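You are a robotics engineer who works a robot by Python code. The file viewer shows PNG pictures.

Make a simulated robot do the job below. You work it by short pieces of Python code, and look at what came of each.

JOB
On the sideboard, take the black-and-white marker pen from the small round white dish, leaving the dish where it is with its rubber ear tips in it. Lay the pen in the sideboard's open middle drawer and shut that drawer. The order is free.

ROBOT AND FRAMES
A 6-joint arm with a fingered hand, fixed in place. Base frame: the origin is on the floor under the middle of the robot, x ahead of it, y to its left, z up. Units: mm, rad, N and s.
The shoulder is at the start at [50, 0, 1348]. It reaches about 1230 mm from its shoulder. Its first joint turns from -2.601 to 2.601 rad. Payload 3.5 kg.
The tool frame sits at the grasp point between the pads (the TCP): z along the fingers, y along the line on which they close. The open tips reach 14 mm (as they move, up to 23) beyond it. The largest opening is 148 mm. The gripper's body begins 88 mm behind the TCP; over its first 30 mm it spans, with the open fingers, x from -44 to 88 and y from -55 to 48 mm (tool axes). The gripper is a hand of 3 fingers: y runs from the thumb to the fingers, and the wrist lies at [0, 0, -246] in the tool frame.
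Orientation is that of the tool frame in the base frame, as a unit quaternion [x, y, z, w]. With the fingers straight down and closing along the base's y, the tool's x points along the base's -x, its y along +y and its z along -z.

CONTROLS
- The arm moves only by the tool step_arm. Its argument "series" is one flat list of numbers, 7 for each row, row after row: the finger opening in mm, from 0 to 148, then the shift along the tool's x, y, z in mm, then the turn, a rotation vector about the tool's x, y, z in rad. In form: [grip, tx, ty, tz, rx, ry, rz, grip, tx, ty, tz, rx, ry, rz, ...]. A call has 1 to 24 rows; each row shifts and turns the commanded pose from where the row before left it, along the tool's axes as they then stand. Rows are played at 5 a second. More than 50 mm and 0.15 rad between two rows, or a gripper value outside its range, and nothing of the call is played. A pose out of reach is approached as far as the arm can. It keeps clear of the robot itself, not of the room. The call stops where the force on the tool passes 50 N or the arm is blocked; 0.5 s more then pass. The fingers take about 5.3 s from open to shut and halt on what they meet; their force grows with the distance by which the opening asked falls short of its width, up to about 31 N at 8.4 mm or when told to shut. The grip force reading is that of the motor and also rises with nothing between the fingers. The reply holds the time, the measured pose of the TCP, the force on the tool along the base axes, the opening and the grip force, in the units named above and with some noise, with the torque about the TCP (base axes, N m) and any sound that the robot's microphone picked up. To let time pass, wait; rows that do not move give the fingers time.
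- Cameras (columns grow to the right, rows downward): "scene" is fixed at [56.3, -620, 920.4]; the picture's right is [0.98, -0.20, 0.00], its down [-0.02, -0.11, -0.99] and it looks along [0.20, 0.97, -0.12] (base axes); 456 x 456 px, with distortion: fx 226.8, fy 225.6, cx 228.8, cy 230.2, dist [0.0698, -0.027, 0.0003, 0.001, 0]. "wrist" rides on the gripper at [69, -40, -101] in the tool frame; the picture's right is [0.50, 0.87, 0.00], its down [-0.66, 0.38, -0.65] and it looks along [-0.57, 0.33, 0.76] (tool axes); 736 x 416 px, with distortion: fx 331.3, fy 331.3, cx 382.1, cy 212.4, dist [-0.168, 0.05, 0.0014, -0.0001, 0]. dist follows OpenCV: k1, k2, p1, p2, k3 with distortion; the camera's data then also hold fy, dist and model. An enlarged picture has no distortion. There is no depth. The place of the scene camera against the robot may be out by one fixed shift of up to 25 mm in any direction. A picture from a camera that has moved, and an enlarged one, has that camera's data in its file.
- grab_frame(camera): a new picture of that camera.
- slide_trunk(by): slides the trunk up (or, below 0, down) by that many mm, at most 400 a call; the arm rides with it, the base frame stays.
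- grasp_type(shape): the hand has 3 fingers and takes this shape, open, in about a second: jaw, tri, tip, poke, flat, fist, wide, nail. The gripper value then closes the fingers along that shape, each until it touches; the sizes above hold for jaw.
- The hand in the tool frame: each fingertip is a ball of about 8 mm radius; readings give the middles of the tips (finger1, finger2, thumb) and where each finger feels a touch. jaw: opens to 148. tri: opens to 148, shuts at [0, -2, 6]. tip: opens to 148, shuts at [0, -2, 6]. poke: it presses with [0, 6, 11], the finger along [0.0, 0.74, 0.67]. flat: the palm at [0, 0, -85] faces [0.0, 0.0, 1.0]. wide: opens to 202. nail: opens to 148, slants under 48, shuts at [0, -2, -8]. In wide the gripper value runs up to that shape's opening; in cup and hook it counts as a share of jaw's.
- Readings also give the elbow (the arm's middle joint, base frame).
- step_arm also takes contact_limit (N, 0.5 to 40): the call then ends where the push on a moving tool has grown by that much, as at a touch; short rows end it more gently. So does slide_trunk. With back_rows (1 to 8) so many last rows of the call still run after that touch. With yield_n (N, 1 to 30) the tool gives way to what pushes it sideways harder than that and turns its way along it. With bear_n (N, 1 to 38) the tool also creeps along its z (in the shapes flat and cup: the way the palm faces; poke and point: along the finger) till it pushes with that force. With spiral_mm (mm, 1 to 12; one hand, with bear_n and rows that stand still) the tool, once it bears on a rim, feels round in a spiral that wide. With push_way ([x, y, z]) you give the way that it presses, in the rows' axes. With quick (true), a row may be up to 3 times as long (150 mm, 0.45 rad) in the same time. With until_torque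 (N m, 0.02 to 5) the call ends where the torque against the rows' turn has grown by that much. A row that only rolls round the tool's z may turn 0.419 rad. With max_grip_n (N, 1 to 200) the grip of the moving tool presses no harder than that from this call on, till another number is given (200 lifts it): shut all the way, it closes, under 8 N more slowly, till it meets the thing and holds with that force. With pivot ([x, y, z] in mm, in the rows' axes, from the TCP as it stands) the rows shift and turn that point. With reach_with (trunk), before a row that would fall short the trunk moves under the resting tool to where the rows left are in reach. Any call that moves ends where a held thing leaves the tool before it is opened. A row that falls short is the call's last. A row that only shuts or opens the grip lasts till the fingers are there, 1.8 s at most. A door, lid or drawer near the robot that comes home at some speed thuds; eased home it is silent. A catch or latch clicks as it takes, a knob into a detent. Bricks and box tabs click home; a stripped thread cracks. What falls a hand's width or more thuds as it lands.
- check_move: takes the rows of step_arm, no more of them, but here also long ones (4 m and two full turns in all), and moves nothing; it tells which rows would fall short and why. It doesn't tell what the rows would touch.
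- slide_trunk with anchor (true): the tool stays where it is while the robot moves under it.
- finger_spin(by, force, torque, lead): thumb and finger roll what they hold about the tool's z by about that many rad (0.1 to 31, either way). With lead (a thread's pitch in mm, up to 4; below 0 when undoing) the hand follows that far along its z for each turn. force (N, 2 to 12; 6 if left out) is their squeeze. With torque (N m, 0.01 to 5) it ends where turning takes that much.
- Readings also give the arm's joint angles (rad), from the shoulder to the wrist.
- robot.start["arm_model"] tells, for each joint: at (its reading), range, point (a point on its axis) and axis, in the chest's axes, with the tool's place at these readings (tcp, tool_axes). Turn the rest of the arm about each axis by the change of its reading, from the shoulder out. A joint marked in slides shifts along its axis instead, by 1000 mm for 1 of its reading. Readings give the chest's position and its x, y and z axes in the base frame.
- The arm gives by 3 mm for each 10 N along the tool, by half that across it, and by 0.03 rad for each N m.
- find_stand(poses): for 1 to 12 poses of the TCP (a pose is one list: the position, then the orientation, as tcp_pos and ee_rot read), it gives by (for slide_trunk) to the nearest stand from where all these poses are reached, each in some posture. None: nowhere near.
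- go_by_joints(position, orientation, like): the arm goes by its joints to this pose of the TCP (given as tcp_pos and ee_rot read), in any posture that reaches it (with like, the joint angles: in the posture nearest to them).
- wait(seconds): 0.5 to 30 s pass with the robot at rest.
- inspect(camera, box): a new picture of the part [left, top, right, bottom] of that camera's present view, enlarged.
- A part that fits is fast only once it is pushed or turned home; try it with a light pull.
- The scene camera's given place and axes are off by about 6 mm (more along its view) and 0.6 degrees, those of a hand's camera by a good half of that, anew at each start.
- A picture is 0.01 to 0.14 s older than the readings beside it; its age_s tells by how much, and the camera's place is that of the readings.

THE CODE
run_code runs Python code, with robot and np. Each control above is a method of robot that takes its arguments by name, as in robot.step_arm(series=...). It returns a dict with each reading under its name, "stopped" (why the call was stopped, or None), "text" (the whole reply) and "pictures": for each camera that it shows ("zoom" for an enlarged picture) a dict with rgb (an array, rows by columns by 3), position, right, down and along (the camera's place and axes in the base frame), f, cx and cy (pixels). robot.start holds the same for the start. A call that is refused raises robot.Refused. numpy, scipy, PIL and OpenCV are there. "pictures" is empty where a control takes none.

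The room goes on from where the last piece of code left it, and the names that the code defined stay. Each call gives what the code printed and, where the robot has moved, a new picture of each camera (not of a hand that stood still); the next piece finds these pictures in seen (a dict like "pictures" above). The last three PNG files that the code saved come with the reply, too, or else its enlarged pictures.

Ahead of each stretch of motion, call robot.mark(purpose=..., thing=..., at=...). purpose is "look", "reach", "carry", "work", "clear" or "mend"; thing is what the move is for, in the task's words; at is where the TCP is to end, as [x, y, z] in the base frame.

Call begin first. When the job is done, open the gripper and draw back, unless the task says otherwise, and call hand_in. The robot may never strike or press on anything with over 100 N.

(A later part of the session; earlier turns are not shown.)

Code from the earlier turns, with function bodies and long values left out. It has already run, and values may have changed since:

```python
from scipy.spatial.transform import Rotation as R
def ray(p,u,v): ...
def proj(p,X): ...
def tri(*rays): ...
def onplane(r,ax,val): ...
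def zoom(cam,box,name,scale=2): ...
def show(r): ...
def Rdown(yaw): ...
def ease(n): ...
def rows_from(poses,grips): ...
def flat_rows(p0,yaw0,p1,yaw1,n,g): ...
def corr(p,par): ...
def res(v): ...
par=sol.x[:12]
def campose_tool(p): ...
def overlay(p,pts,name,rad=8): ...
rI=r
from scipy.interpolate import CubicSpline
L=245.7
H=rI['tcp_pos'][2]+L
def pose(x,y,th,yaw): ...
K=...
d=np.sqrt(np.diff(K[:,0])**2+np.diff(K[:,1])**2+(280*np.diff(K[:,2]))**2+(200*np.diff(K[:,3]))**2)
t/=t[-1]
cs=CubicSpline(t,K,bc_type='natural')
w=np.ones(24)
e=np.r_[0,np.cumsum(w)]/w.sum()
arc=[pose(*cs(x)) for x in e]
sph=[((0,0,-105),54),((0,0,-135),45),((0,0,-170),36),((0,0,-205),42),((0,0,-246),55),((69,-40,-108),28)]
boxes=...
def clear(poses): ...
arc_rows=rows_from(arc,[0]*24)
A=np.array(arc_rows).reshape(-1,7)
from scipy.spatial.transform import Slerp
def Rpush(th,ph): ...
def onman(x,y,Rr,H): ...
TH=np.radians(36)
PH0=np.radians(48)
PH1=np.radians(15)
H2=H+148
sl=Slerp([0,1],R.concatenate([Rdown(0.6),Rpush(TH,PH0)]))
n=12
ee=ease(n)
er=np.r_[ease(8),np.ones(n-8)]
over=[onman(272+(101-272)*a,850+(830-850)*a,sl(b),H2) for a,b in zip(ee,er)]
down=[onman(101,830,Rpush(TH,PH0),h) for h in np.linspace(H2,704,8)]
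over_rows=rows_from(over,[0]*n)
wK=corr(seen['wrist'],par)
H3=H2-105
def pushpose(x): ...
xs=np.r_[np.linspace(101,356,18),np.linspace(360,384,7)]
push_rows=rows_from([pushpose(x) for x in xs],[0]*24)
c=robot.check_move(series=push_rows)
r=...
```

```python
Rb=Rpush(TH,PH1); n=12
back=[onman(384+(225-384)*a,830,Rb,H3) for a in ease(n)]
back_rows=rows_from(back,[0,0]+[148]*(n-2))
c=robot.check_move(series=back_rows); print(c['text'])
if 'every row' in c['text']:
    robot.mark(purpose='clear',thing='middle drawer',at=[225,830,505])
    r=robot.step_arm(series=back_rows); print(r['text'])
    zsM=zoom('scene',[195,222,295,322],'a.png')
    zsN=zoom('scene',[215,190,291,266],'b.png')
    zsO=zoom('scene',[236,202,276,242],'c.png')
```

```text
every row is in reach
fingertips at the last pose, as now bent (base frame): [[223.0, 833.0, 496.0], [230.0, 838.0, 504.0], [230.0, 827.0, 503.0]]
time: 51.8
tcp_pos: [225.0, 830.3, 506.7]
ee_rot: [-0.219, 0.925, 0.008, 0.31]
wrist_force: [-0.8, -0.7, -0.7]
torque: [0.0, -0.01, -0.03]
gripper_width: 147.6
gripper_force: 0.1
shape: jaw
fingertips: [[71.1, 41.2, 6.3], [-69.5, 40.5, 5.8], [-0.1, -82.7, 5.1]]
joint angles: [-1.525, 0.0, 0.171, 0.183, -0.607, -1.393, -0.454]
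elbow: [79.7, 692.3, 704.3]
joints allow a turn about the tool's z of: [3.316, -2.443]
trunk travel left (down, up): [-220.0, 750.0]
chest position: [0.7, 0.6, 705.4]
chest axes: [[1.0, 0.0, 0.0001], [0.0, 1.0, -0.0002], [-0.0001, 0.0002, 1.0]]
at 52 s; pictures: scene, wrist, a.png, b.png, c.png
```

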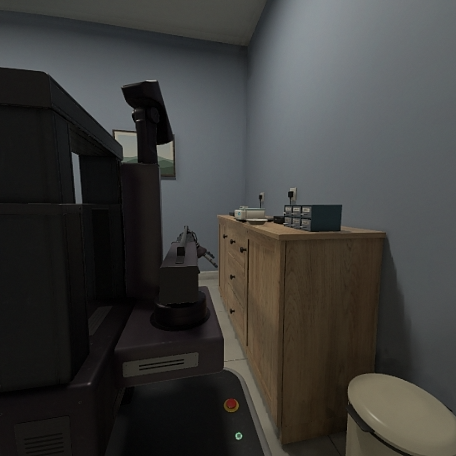

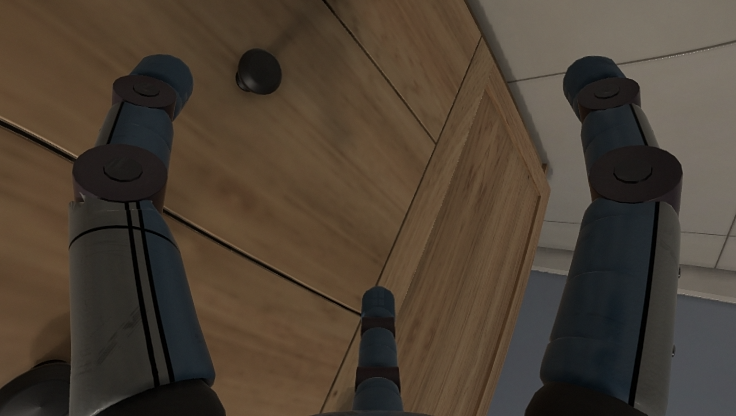

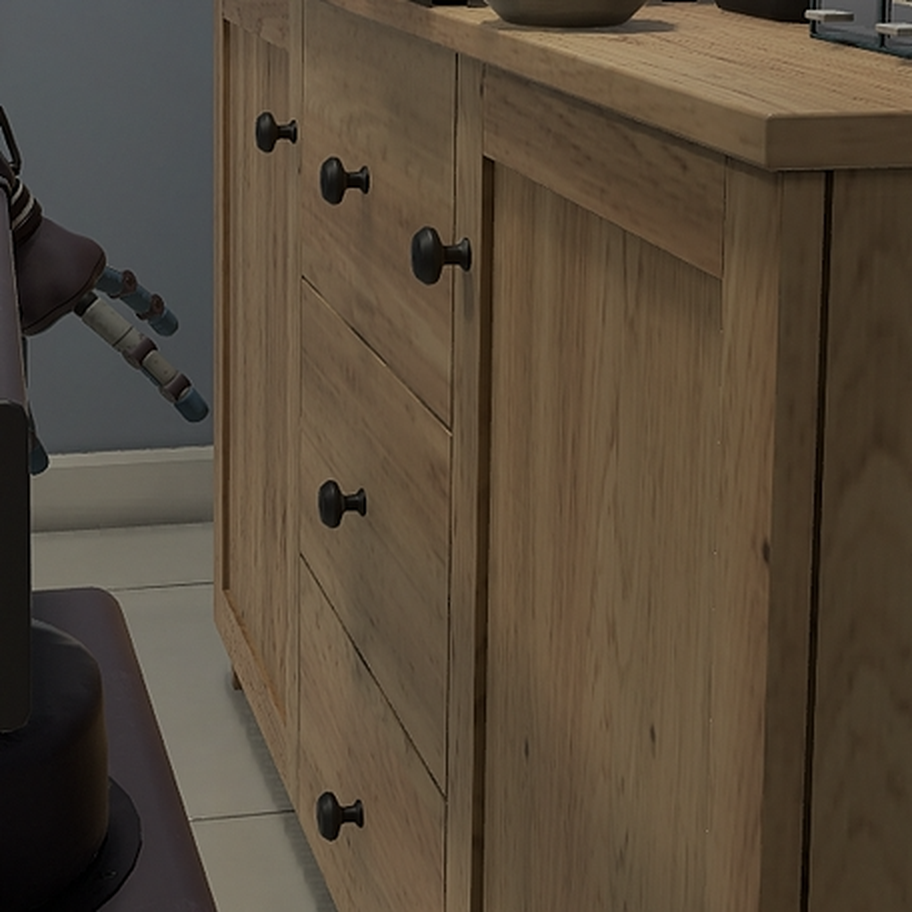

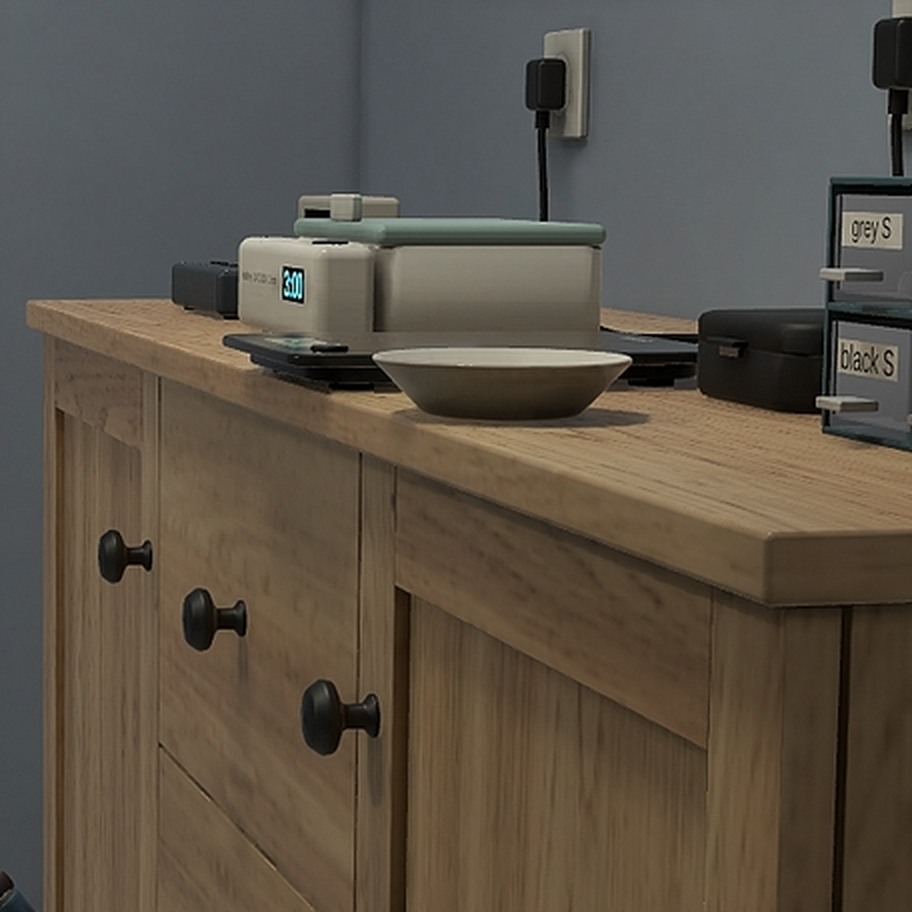

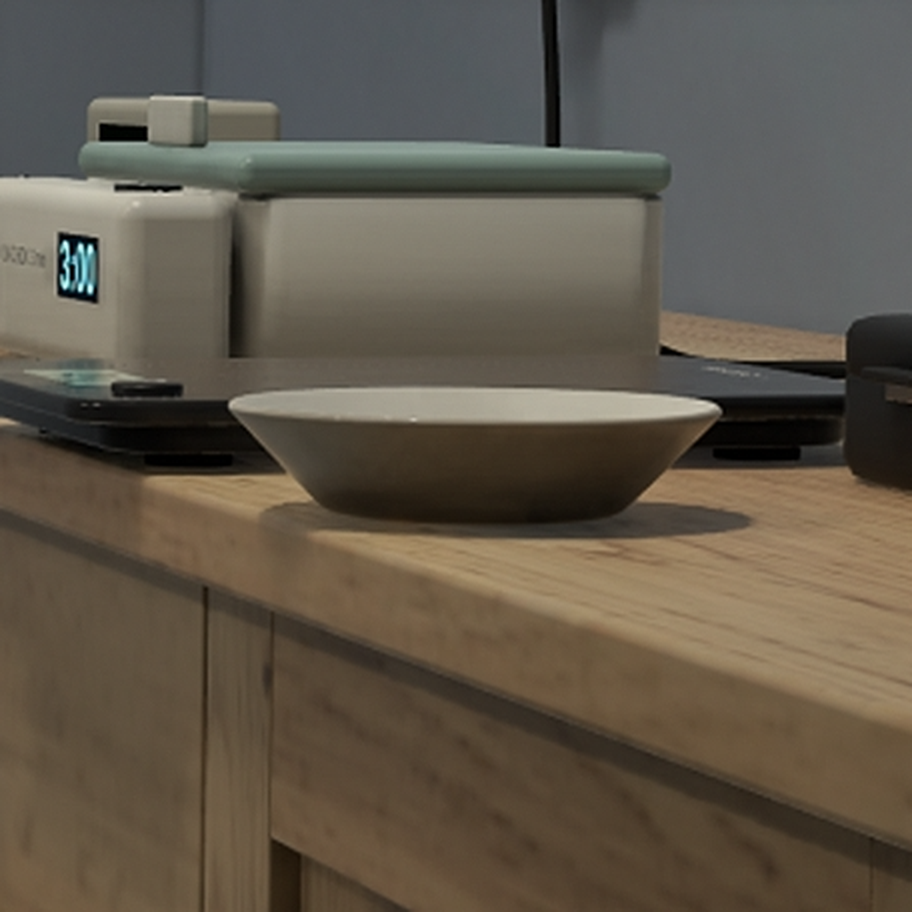

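Request:
hand_in()

```text
Handed in.
```

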